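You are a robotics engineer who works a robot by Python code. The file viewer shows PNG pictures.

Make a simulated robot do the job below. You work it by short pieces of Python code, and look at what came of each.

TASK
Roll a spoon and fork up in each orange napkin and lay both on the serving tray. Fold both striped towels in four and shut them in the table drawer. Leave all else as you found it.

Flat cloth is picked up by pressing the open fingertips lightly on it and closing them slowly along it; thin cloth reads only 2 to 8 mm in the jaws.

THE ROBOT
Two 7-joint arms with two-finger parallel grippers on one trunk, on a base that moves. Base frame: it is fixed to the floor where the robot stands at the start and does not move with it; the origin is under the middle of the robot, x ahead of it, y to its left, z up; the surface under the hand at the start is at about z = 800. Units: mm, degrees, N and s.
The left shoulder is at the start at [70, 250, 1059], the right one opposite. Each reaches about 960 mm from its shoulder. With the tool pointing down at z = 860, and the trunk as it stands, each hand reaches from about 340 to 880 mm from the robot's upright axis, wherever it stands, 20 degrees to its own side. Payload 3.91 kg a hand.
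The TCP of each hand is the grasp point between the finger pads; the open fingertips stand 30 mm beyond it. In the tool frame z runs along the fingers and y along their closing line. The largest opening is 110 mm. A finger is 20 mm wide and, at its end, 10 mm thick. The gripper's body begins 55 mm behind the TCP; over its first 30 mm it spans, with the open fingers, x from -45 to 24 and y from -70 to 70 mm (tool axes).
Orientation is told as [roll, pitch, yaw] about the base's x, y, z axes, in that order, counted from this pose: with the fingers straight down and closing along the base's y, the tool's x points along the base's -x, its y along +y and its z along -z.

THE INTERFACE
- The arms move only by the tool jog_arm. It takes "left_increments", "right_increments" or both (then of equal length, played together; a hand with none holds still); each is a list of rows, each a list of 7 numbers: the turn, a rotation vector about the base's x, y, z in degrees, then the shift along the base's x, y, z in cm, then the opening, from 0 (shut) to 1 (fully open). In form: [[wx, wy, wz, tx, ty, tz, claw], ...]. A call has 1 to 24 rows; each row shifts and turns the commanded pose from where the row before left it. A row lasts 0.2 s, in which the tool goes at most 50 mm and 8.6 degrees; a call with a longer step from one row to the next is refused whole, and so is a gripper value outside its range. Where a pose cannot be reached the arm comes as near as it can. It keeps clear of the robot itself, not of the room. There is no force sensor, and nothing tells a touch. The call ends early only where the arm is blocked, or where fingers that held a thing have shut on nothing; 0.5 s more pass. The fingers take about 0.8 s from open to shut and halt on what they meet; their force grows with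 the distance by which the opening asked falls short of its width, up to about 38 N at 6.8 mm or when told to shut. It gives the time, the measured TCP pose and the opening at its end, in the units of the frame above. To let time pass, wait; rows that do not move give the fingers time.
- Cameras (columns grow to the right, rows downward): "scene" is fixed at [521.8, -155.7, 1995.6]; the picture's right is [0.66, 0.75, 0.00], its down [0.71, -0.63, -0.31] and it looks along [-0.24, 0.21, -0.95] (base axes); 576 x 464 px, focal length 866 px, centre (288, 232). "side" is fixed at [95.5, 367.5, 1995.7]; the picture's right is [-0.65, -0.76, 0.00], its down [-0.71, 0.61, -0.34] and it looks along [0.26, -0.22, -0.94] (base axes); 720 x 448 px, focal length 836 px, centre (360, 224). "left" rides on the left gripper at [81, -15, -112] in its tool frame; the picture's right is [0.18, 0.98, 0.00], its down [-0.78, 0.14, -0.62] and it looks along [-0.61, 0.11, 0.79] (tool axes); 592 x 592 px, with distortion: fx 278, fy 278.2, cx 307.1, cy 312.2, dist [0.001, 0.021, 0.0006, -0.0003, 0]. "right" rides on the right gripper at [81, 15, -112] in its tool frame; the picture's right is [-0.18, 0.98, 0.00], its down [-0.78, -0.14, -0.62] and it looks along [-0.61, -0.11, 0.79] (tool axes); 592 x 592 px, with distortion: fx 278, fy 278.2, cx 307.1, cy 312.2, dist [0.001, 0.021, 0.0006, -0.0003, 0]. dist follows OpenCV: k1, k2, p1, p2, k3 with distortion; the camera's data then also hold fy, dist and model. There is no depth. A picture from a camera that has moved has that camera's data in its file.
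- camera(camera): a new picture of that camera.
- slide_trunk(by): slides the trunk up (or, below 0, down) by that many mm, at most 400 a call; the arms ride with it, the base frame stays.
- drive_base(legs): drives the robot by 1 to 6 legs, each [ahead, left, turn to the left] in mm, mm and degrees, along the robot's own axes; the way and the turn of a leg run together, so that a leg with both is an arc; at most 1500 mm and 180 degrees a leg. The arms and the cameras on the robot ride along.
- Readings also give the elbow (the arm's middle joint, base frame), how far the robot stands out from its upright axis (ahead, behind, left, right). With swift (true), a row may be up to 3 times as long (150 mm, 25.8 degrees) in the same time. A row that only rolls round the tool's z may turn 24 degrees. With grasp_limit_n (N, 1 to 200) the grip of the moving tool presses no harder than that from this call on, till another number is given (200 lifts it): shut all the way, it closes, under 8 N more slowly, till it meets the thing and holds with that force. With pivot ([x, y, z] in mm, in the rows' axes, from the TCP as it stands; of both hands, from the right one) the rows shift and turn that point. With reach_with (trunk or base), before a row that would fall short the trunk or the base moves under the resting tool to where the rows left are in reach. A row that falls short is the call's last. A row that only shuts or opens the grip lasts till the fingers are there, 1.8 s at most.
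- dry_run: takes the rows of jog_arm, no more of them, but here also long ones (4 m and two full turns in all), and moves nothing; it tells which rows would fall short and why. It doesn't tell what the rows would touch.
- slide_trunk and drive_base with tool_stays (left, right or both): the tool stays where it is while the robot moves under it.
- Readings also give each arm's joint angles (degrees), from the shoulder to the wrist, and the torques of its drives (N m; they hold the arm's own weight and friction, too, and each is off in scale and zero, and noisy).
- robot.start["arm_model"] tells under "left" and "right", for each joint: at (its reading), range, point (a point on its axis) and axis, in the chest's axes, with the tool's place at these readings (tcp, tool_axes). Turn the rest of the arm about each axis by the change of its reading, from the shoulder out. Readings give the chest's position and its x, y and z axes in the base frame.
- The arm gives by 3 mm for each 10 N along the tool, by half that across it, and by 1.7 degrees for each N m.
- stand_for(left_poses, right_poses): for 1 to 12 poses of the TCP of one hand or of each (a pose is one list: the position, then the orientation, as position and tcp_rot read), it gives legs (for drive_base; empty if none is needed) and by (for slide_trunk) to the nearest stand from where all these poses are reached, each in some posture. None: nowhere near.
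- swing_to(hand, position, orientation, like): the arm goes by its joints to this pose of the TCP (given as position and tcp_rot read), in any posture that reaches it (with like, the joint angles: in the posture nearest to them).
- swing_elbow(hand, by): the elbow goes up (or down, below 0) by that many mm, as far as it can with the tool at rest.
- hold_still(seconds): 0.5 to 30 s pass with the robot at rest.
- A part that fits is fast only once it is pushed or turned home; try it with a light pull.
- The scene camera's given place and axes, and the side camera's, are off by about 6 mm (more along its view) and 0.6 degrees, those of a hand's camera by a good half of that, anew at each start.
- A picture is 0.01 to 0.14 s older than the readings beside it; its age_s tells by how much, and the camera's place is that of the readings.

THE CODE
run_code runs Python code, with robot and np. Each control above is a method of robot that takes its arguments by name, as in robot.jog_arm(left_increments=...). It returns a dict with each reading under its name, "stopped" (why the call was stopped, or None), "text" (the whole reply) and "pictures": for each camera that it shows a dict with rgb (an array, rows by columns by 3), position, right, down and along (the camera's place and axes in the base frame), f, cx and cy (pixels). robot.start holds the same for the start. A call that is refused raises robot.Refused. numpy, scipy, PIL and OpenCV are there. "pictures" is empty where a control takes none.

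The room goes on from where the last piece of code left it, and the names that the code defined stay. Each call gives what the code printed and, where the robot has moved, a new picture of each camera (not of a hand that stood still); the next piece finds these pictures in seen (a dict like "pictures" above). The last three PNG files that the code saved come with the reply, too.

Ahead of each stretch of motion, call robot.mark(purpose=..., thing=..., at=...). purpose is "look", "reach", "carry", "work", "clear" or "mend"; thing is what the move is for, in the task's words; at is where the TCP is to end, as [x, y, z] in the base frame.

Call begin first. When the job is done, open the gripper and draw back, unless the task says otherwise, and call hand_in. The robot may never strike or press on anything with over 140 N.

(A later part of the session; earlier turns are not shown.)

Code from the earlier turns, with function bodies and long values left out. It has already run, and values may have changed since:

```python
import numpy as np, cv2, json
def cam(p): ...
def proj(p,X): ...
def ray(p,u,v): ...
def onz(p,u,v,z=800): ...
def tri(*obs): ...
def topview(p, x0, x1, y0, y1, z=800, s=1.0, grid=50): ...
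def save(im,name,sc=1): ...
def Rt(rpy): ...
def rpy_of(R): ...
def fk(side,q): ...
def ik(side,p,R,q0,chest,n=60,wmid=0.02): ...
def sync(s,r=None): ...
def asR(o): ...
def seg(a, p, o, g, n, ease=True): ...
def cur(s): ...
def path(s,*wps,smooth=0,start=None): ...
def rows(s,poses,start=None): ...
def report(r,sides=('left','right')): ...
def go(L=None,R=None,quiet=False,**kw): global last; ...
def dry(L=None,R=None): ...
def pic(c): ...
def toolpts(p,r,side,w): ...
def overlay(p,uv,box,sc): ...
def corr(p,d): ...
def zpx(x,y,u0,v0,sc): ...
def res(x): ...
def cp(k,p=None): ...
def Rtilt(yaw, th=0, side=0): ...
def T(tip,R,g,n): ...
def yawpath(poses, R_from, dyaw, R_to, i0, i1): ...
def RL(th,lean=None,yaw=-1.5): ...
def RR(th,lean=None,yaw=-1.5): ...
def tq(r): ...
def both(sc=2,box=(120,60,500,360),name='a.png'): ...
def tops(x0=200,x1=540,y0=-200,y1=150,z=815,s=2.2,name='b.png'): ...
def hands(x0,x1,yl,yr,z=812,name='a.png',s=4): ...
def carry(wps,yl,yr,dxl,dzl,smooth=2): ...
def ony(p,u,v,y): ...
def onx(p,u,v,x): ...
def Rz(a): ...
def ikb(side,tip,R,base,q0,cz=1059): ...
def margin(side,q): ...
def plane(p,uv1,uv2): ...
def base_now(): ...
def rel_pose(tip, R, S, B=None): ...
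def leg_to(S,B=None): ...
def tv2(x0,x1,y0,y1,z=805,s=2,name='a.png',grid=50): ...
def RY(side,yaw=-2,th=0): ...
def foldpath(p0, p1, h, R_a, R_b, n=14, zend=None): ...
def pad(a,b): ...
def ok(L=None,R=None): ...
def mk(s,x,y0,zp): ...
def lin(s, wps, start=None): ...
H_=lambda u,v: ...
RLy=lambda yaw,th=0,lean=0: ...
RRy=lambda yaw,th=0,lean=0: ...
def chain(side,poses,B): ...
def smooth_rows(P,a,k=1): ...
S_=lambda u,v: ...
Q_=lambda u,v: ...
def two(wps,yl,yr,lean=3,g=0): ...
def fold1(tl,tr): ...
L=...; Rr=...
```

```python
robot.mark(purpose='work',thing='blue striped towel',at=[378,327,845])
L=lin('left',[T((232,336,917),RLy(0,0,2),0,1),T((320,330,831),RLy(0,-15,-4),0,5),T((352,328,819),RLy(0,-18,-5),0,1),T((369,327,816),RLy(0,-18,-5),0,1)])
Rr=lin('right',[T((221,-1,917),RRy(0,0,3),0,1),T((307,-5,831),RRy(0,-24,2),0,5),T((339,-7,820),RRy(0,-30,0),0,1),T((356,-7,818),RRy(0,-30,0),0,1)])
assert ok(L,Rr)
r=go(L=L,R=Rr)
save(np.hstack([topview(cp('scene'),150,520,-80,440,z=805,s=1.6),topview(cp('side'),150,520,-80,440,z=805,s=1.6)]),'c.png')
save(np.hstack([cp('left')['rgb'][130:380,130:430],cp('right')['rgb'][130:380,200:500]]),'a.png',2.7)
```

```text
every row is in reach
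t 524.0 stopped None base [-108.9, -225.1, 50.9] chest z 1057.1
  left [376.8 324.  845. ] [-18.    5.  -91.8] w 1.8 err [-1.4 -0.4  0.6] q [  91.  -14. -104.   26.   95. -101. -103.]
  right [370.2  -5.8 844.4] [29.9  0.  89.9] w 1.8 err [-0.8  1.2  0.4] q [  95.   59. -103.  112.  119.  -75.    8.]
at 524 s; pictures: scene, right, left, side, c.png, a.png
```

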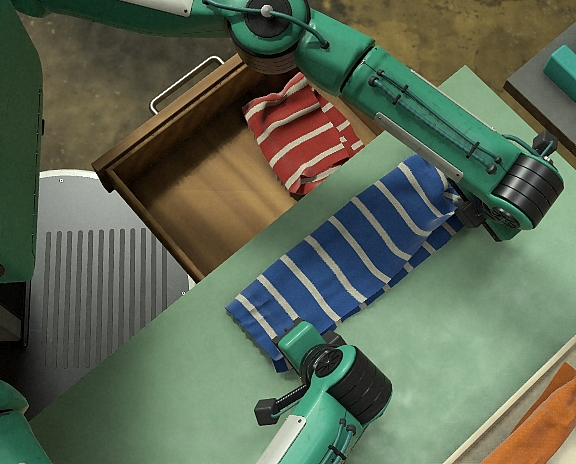

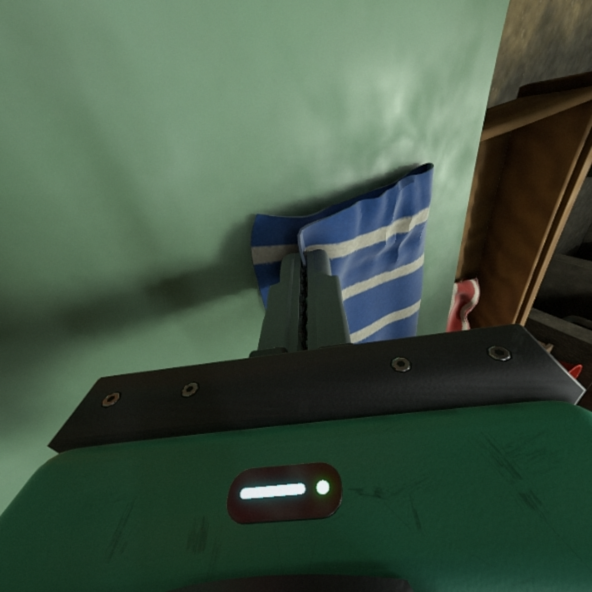

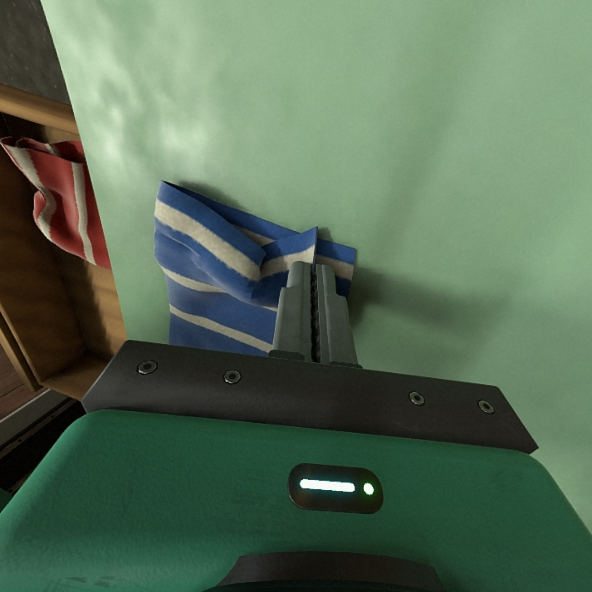

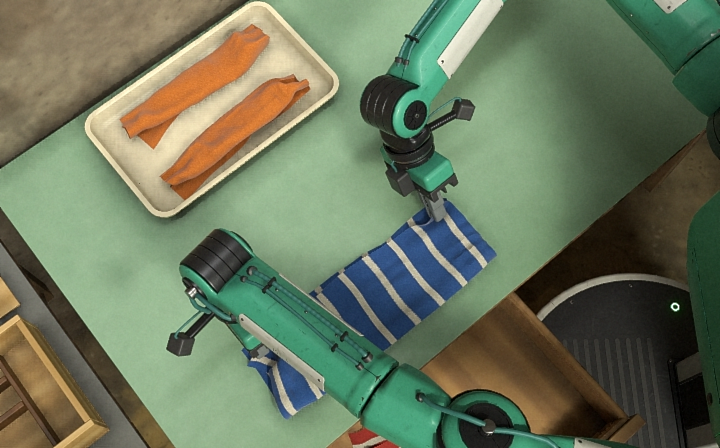

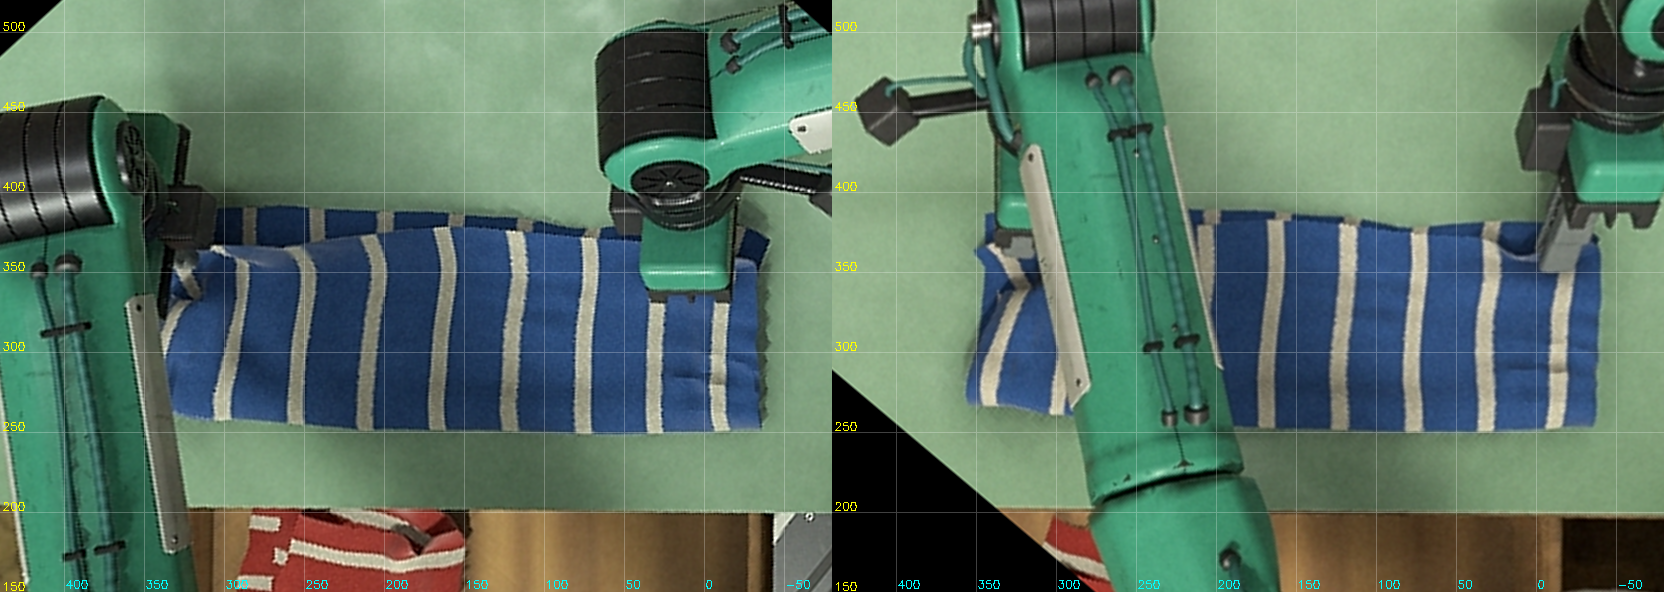

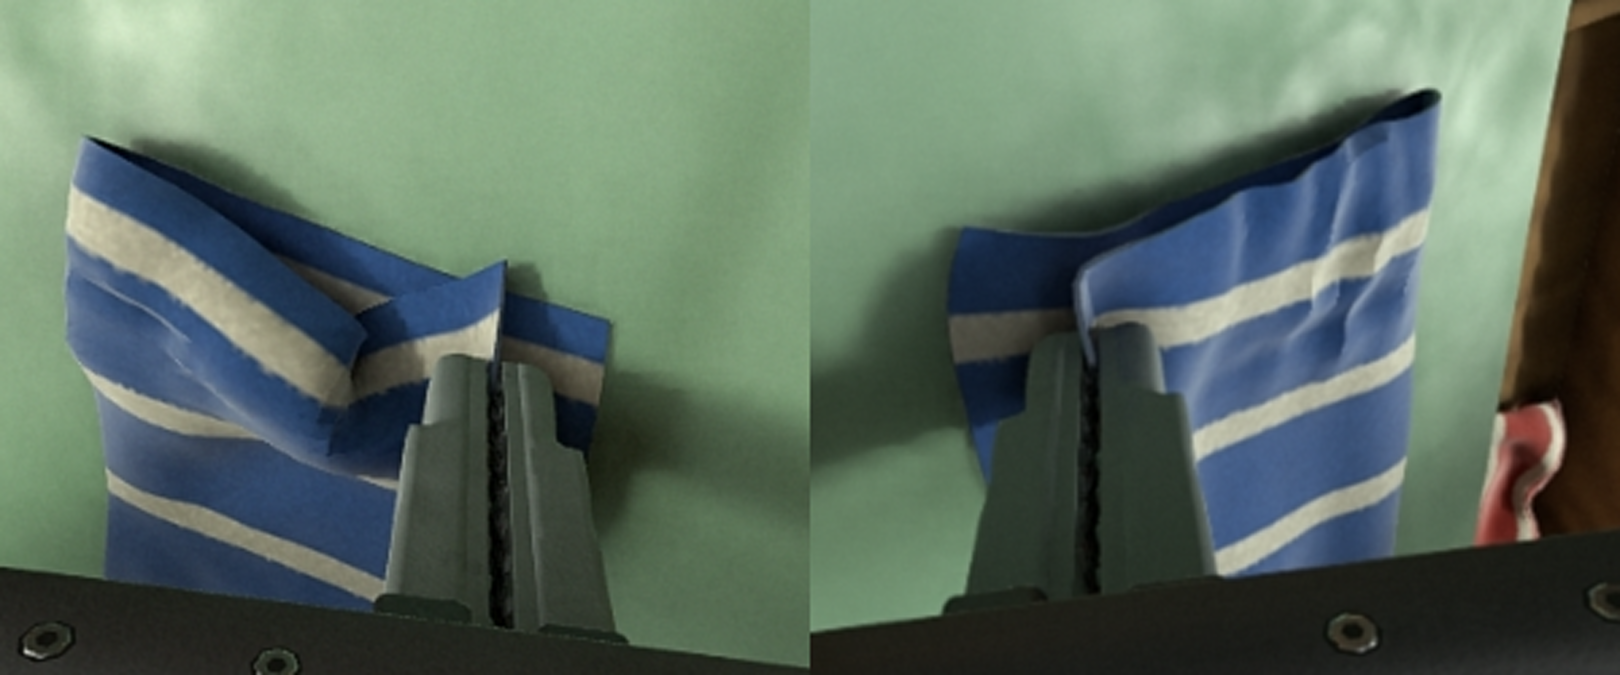

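```python
robot.mark(purpose='clear',thing='blue striped towel',at=[372,-5,910])
L=lin('left',[T((369,327,817),RLy(0,-17,-5),18,2),T((374,327,828),RLy(0,-13,-4),18,1),T((374,329,858),RLy(0,-7,-2),22,1),T((360,335,895),RLy(0,0,0),26,1)])
Rr=lin('right',[T((357,-7,818),RRy(0,-30,0),18,2),T((369,-7,826),RRy(0,-28,0),18,1),T((381,-6,852),RRy(0,-21,0),22,1),T((378,-2,888),RRy(0,-13,0),26,1)])
L2=lin('left',[T((320,350,930),RLy(0,0,0),30,1),T((90,400,960),RLy(0,0,0),40,6)],start=L[-1])
R2=lin('right',[T((368,12,915),RRy(-6,-8,0),28,1),T((340,130,925),RY(0,yaw=42),36,6),T((320,300,890),RY(-2.5,yaw=0),42,6)],start=Rr[-1])
R3=lin('right',[T((320,333,802),RY(-2.5,yaw=0),42,3),T((320,160,945),RY(12,yaw=0),0,5),T((320,10,832),RY(26,yaw=0),0,5),T((320,-8,823),RY(30,yaw=0),0,1)],start=R2[-1])
La,Ra_=pad(L+L2,Rr+R2)
print(dry(L=La,R=Ra_)['text'][:400])
q0=np.array([92,20,-92,100,95,-85,110.])
for tip,R_ in (((320,333,802),RY(-2.5,yaw=0)),((320,10,832),RY(26,yaw=0)),((320,-8,823),RY(30,yaw=0)),((320,-30,835),RY(26,yaw=0))):
    print(ikb('right',np.array(tip,float),R_,base_now(),q0)[0].round(0))
```

```text
every row is in reach
every row is in reach
[ 88.   4. -93.  56.  91. -89. 104.]
[ 77.  63. -82. 139.  68. -72. 129.]
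[ 72.  68. -80. 143.  62. -67. 128.]
[ 77.  70. -82. 143.  69. -70. 127.]
at 524 s; pictures: scene, side
```

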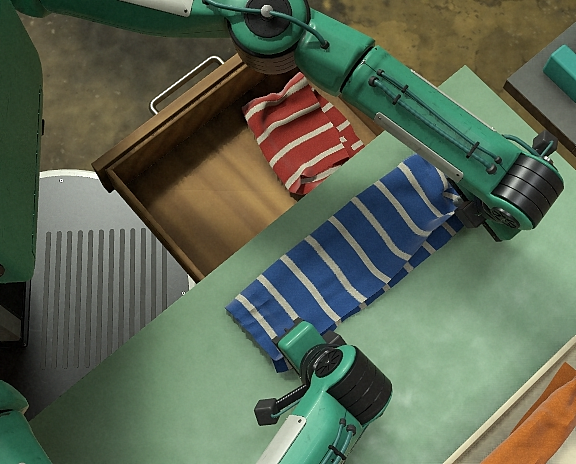

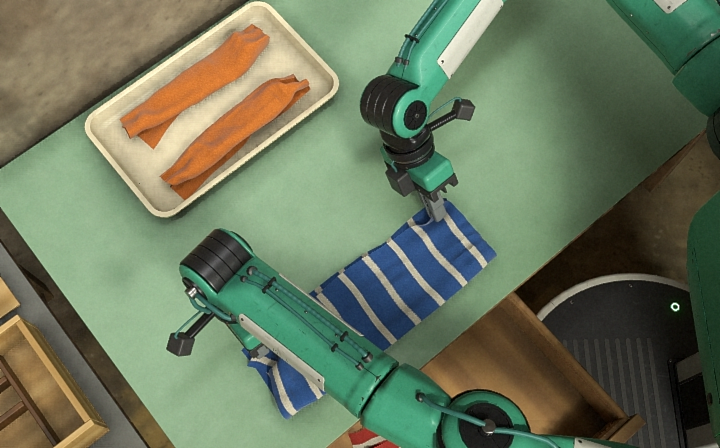

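```python
r=go(L=L,R=Rr)
save(np.hstack([topview(cp('scene'),150,520,-80,440,z=805,s=1.6),topview(cp('side'),150,520,-80,440,z=805,s=1.6)]),'c.png')
save(np.hstack([topview(cp('left'),220,420,220,400,z=807,s=4,grid=20),topview(cp('right'),220,420,-80,100,z=807,s=4,grid=20)]),'a.png')
```

```text
t 526.2 stopped None base [-108.9, -225.1, 50.9] chest z 1057.9
  left [357.7 335.1 924.6] [ -0.1  -0.1 -90.3] w 25.8 err [-2.3  0.1 -0.4] q [ 98.   4. -96.  54. 100. -90. -92.]
  right [383.2  -0.6 917.5] [13.1  0.  90. ] w 25.8 err [-1.5  1.4  0.3] q [ 105.   57. -101.  116.  110.  -84.   18.]
at 526 s; pictures: scene, right, left, side, c.png, a.png
```

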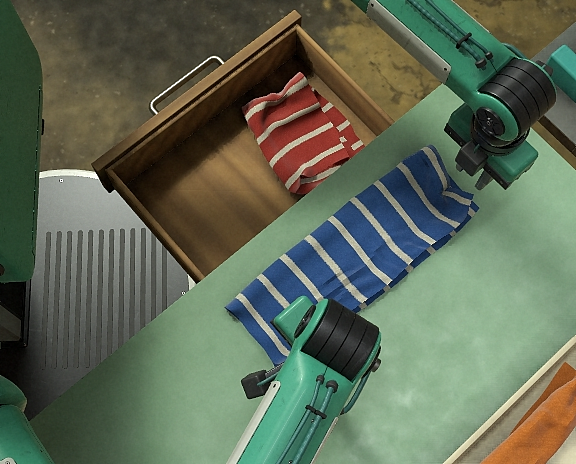

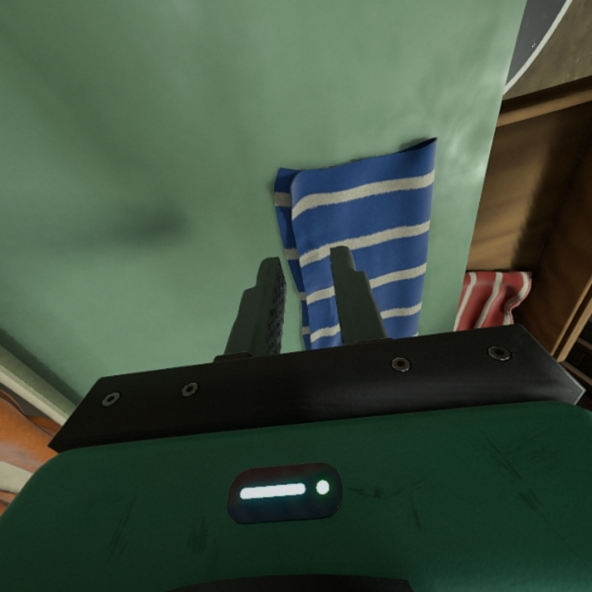

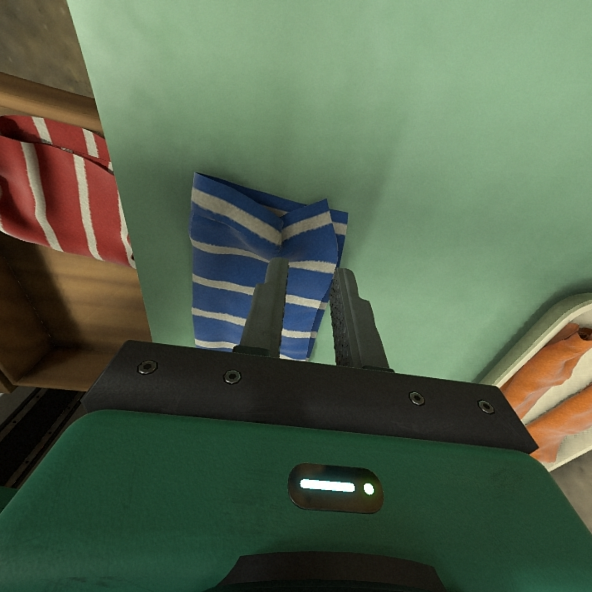

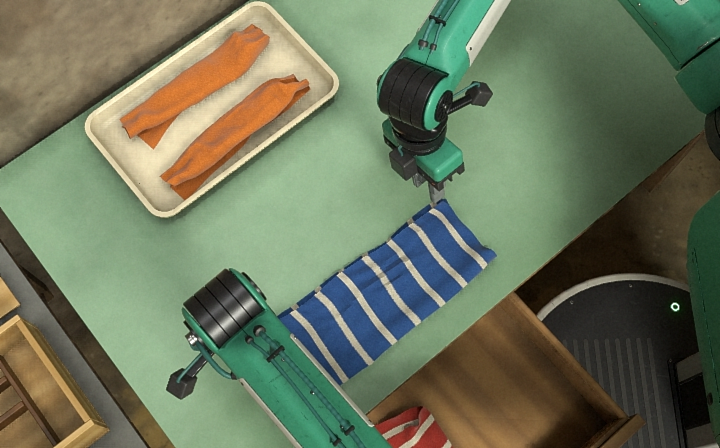

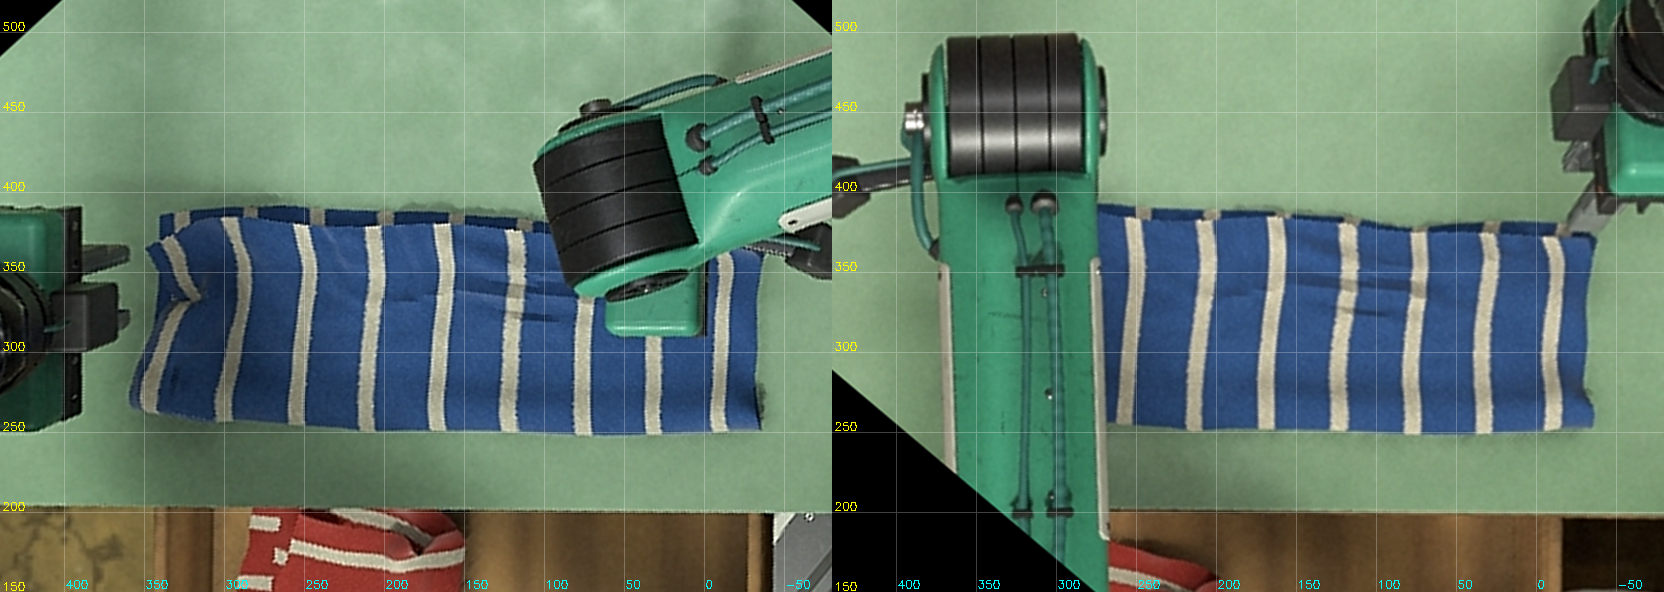

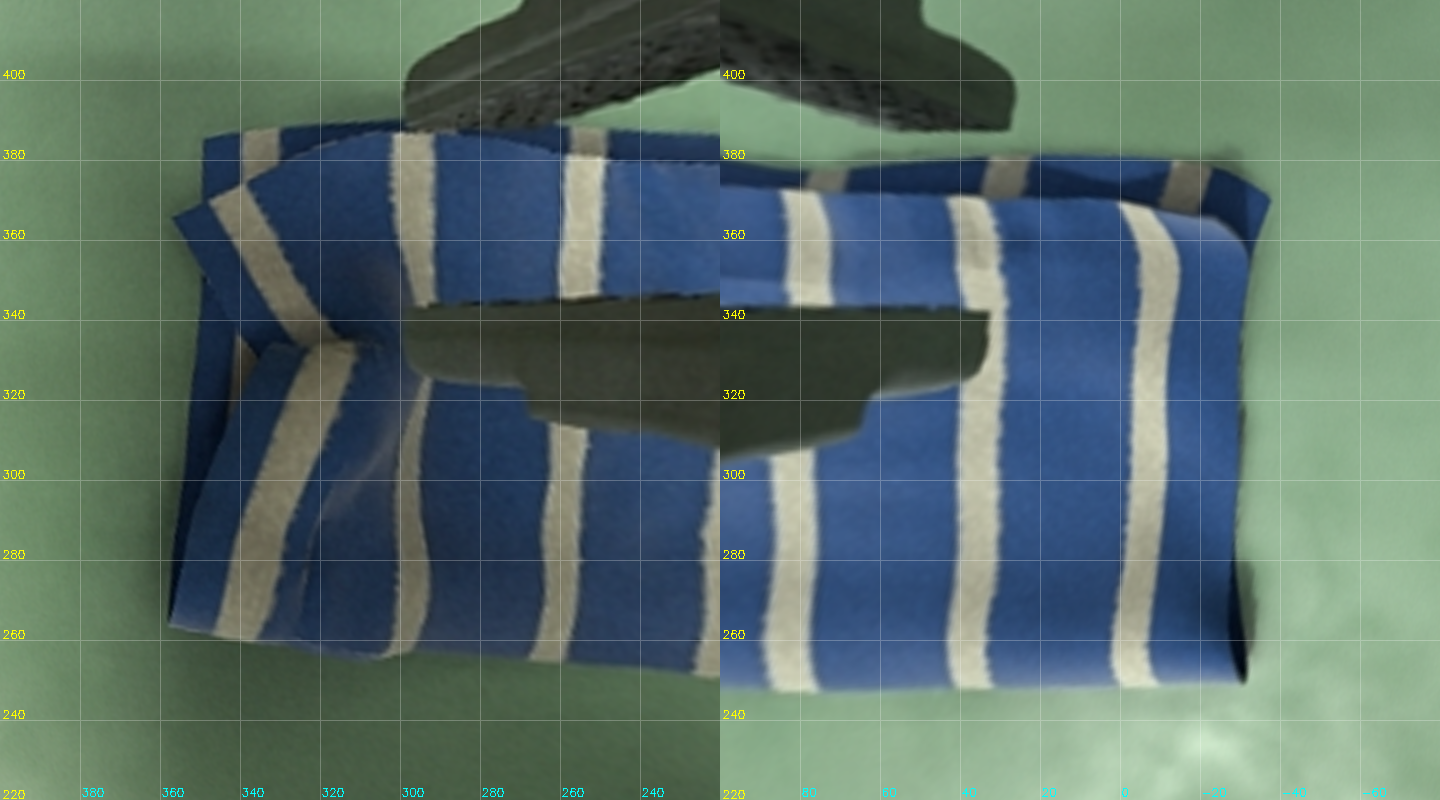

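```python
robot.mark(purpose='reach',thing='blue striped towel',at=[321,331,858])
R2=lin('right',[T((368,12,915),RRy(-6,-8,0),28,1),T((340,130,925),RY(0,yaw=42),36,6),T((322,305,880),RY(-2.5,yaw=0),42,6),T((321,328,848),RY(-2.5,yaw=0),42,1),T((321,331,828),RY(-2.5,yaw=0),42,1)])
L2=lin('left',[T((330,345,925),RLy(0,0,0),30,1),T((90,400,960),RLy(0,0,0),40,7)])
R2=smooth_rows(R2,cur('right'));L2=smooth_rows(L2,cur('left'))
assert ok(L2,R2)
r=go(L=L2,R=R2)
save(topview(cp('right'),220,420,240,400,z=807,s=5,grid=10),'a.png')
```

```text
every row is in reach
t 530.4 stopped None base [-108.9, -225.1, 50.9] chest z 1058.6
  left [ 88.7 399.7 990. ] [  0.   -0.2 -90.1] w 39.0 err [-1.3 -0.3  0. ] q [106.  44. -94.  95. 102. -96. -90.]
  right [320.3 333.3 858.2] [-2.6 -0.1  0. ] w 42.3 err [-0.7  1.   0.2] q [  99.    3. -110.   58.  109.  -81.  103.]
at 530 s; pictures: scene, right, left, side, a.png
```

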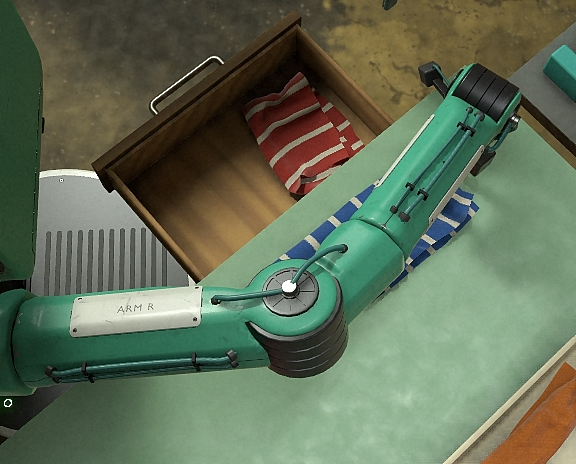

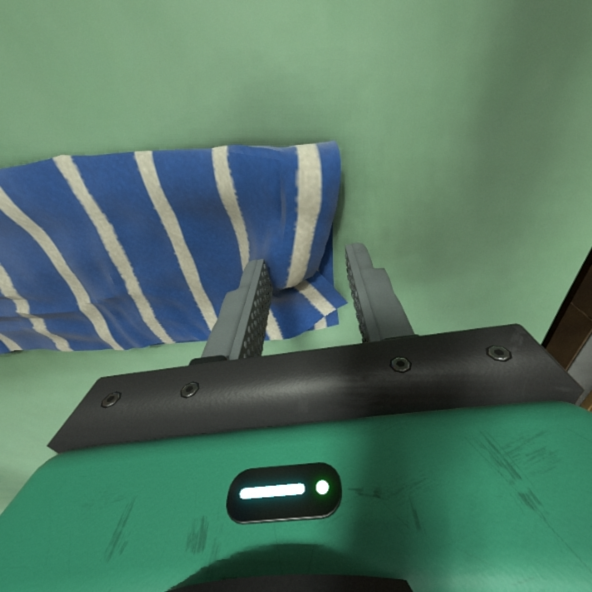

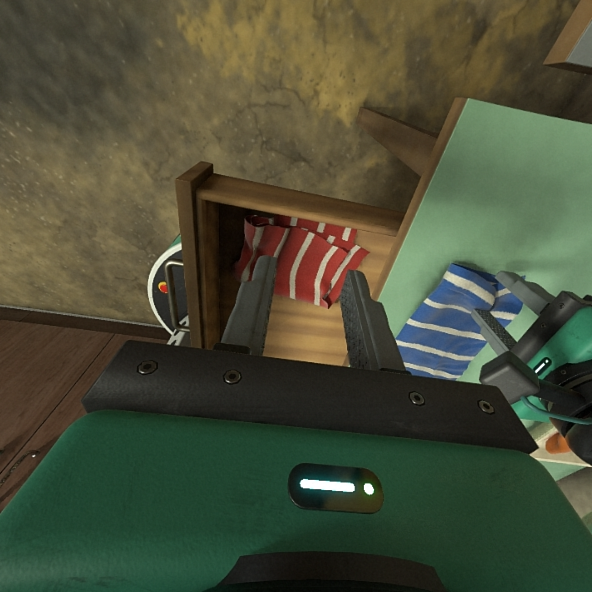

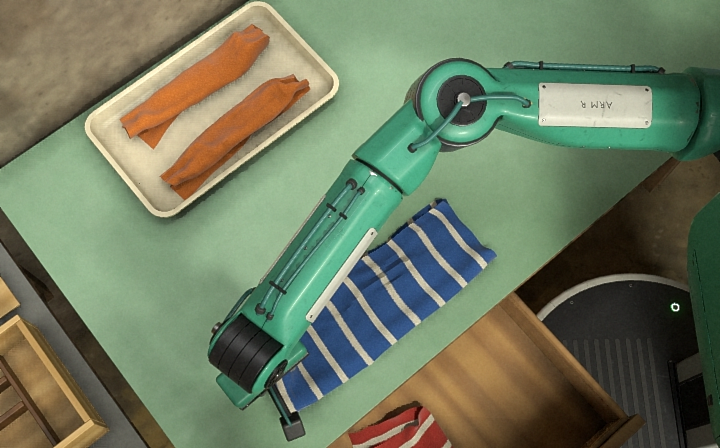

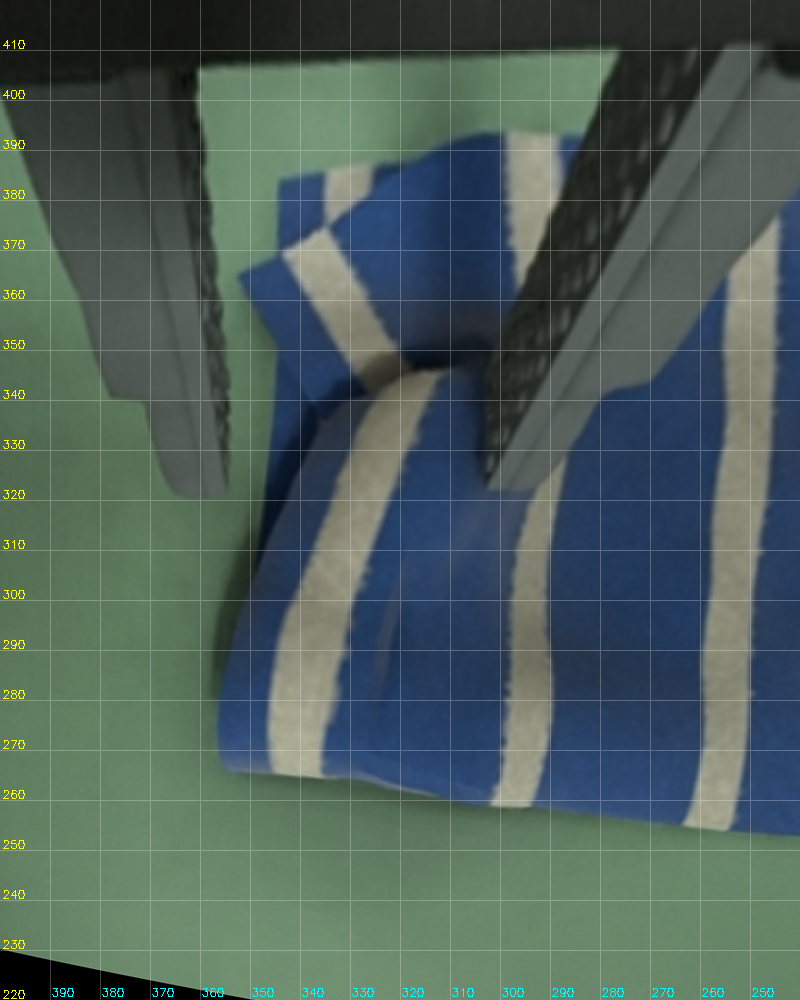

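```python
robot.mark(purpose='work',thing='blue striped towel',at=[322,316,830])
Rr=path('right',T((322.5,331,812),RY(-2.5,yaw=0),42,1),T((322.5,331,800.3),RY(-2.5,yaw=0),42,2),T((322.5,312.5,800),RY(-7.5,yaw=0),0,10),T((322.5,312.5,800),RY(-7.5,yaw=0),0,1))
assert ok(None,Rr)
r=go(R=Rr)
save(cp('right')['rgb'][120:400,150:430],'a.png',3.5)
save(cp('left')['rgb'][230:400,380:560],'b.png',5)
```

```text
every row is in reach
t 533.4 stopped None base [-108.9, -225.1, 50.9] chest z 1058.9
  right [322.1 320.  833.3] [-6.9  0.  -0.1] w 4.5 err [-0.4  3.6  3.6] q [  98.    2. -111.   57.  109.  -83.  102.]
at 533 s; pictures: scene, right, side, a.png, b.png
```

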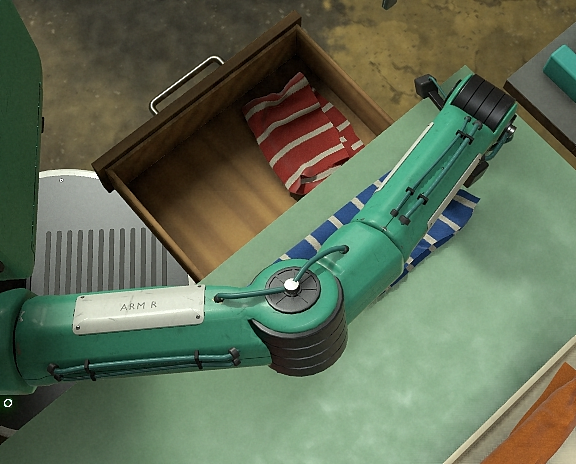

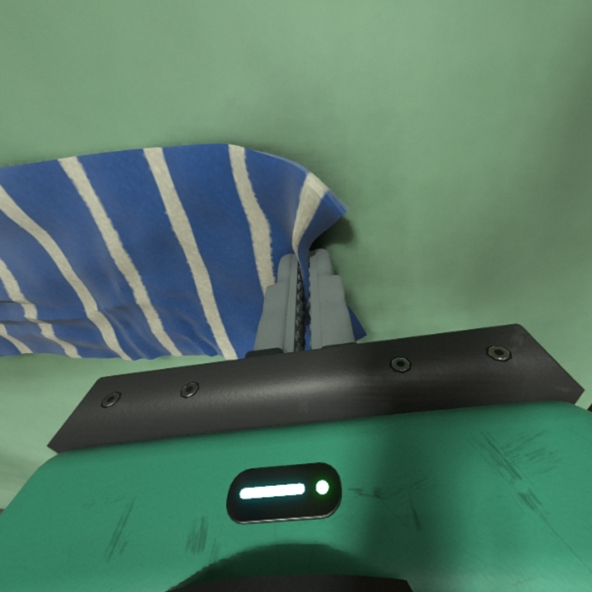

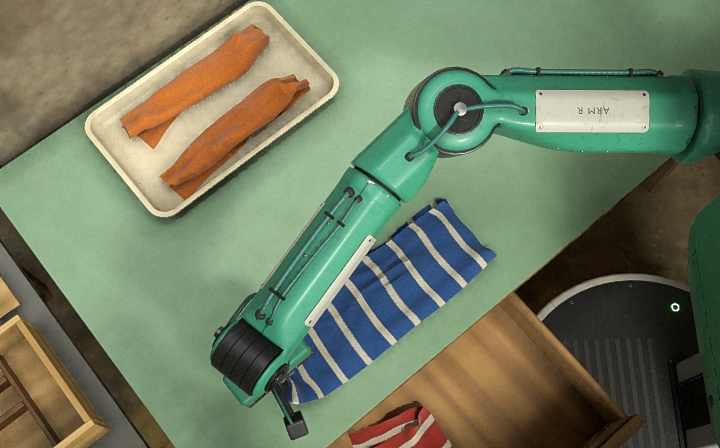

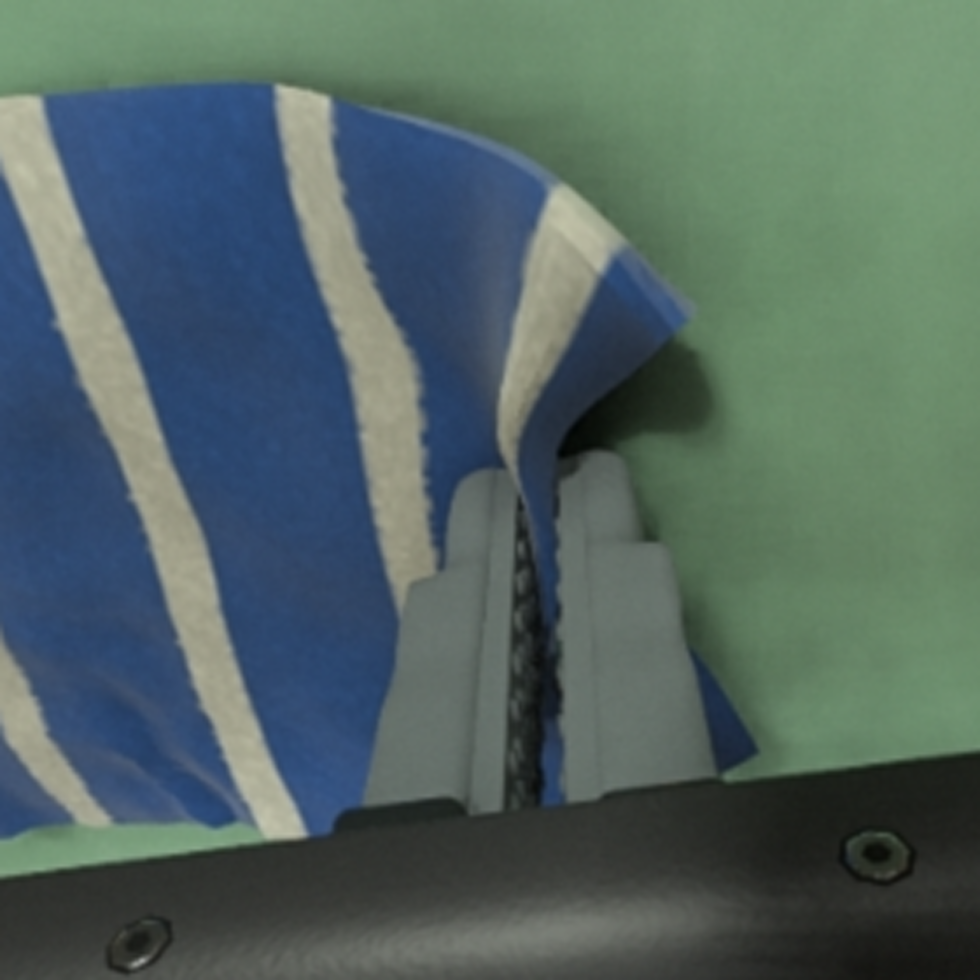

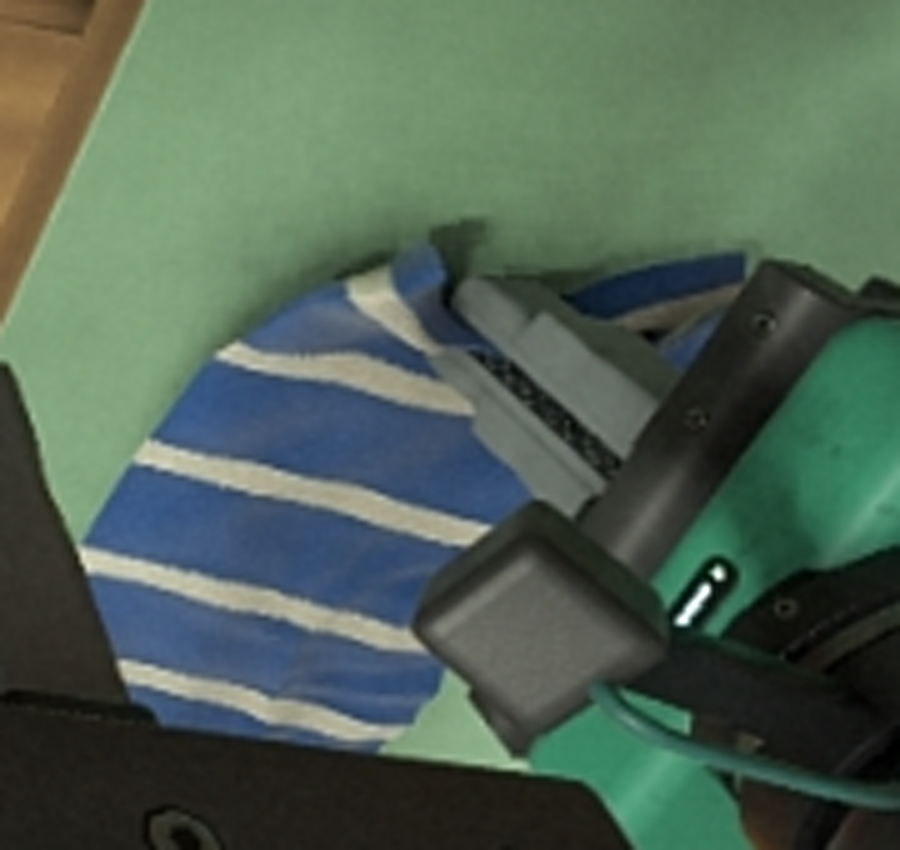

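```python
robot.mark(purpose='work',thing='blue striped towel',at=[318,160,972])
Rr=path('right',T((322.5,305,818),RY(-6,yaw=0),0,1),T((320,238,884),RY(0,yaw=0),0,3),T((318,165,943),RY(10,yaw=0),0,4),smooth=1)
R3=path('right',T((314,14,832),RY(21,yaw=0),0,7),T((313,-4,822),RY(24,yaw=0),0,2),start=Rr[-1],smooth=1)
print(ok(None,Rr+R3))
assert ok(None,Rr)
r=go(R=Rr)
save(cp('right')['rgb'][60:400,20:460],'a.png',2.5)
save(cp('side')['rgb'][180:420,280:540],'b.png',4)
```

```text
every row is in reach
True
every row is in reach
t 535.5 stopped None base [-108.9, -225.1, 50.9] chest z 1057.9
  right [317.7 160.  973. ] [10.1 -0.1 -0.1] w 3.9 err [-0.3  0.2  0.5] q [ 116.   32. -107.  105.  105.  -74.  121.]
at 536 s; pictures: scene, right, side, a.png, b.png
```

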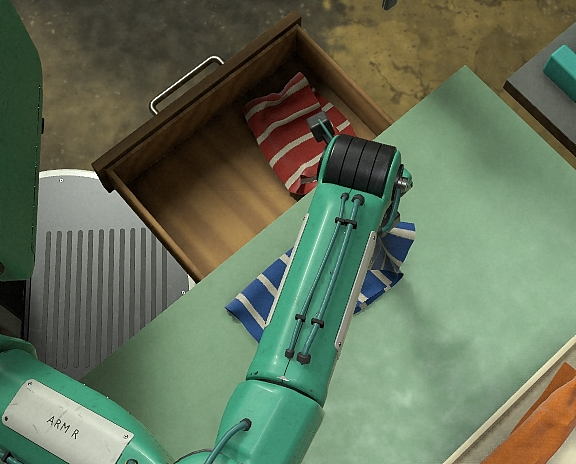

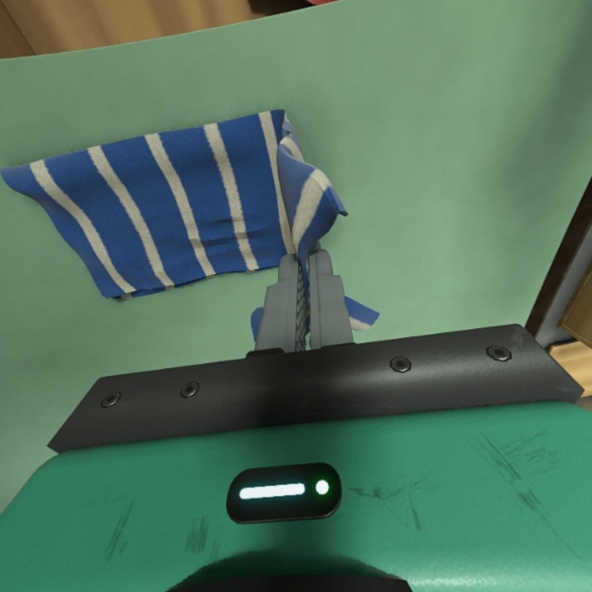

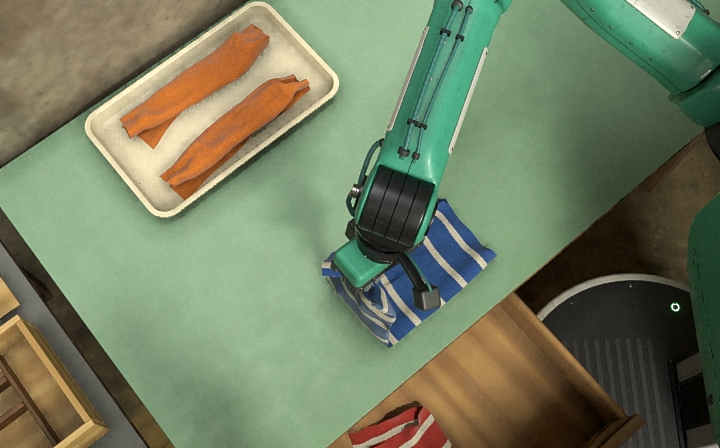

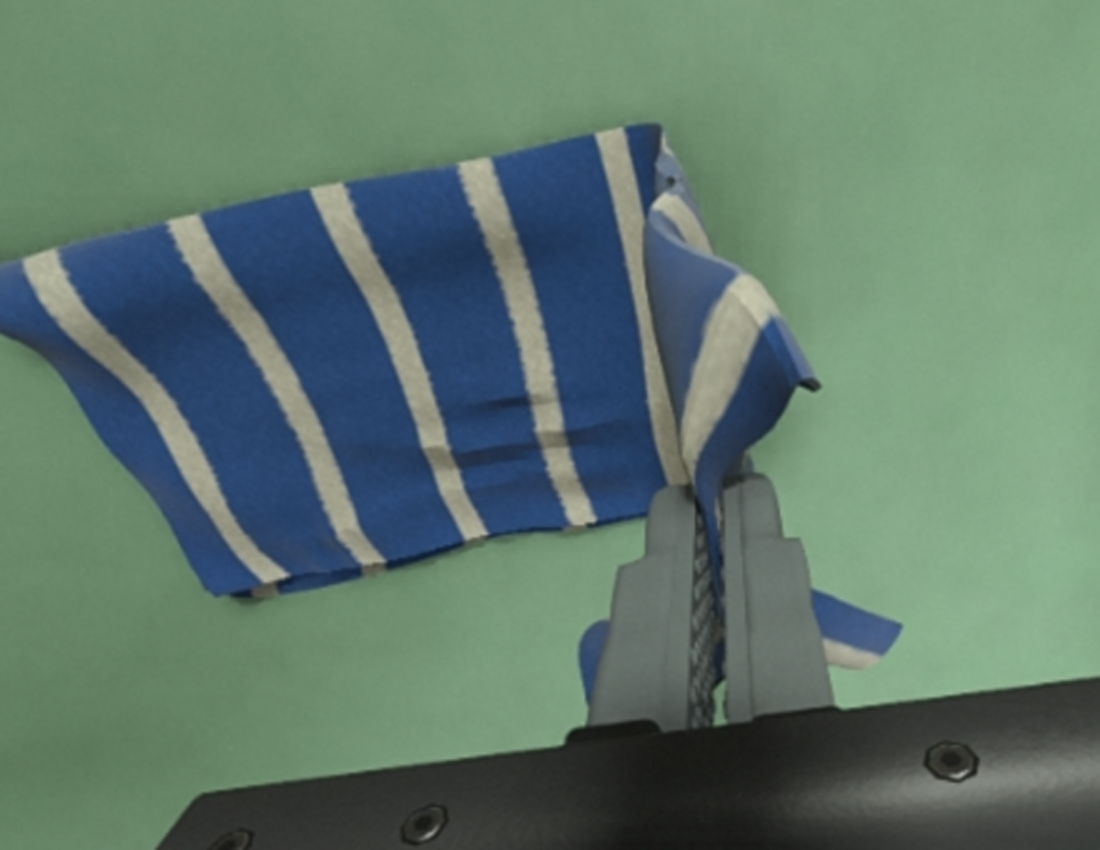

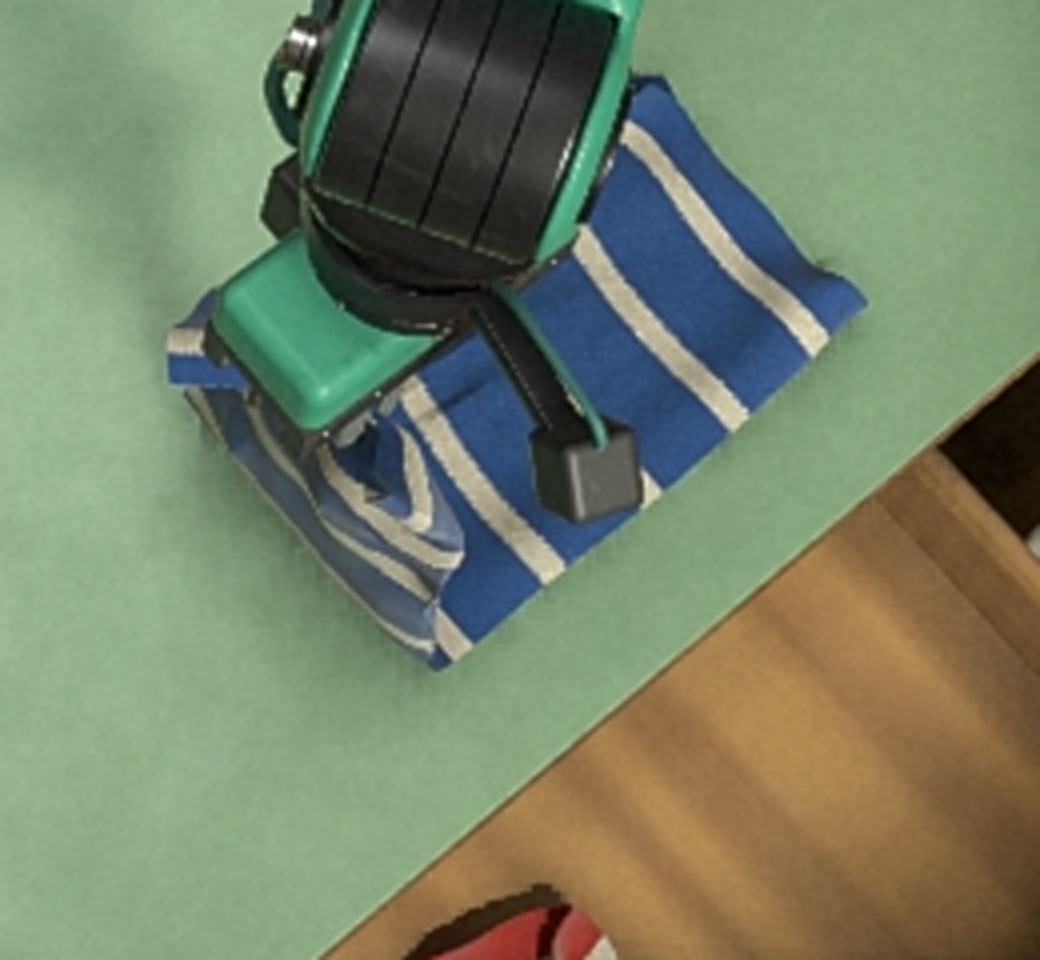

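```python
robot.mark(purpose='work',thing='blue striped towel',at=[308,-16,849])
R3=path('right',T((310,14,832),RY(21,yaw=0),0,7),T((308,-4,822),RY(24,yaw=0),0,2),smooth=1)
assert ok(None,R3)
r=go(R=R3)
save(cp('right')['rgb'][60:400,150:590],'a.png',2.5)
save(np.hstack([topview(cp('scene'),200,440,-80,220,z=808,s=2.8),topview(cp('side'),200,440,-80,220,z=808,s=2.8)]),'c.png')
```

```text
every row is in reach
t 539.0 stopped None base [-108.9, -225.1, 50.9] chest z 1058.3
  right [307.4 -15.5 849.3] [23.9  0.  -0.2] w 3.9 err [-0.6  0.7 -0.1] q [ 109.   60. -119.  141.   68.  -58.  138.]
at 539 s; pictures: scene, right, side, a.png, c.png
```

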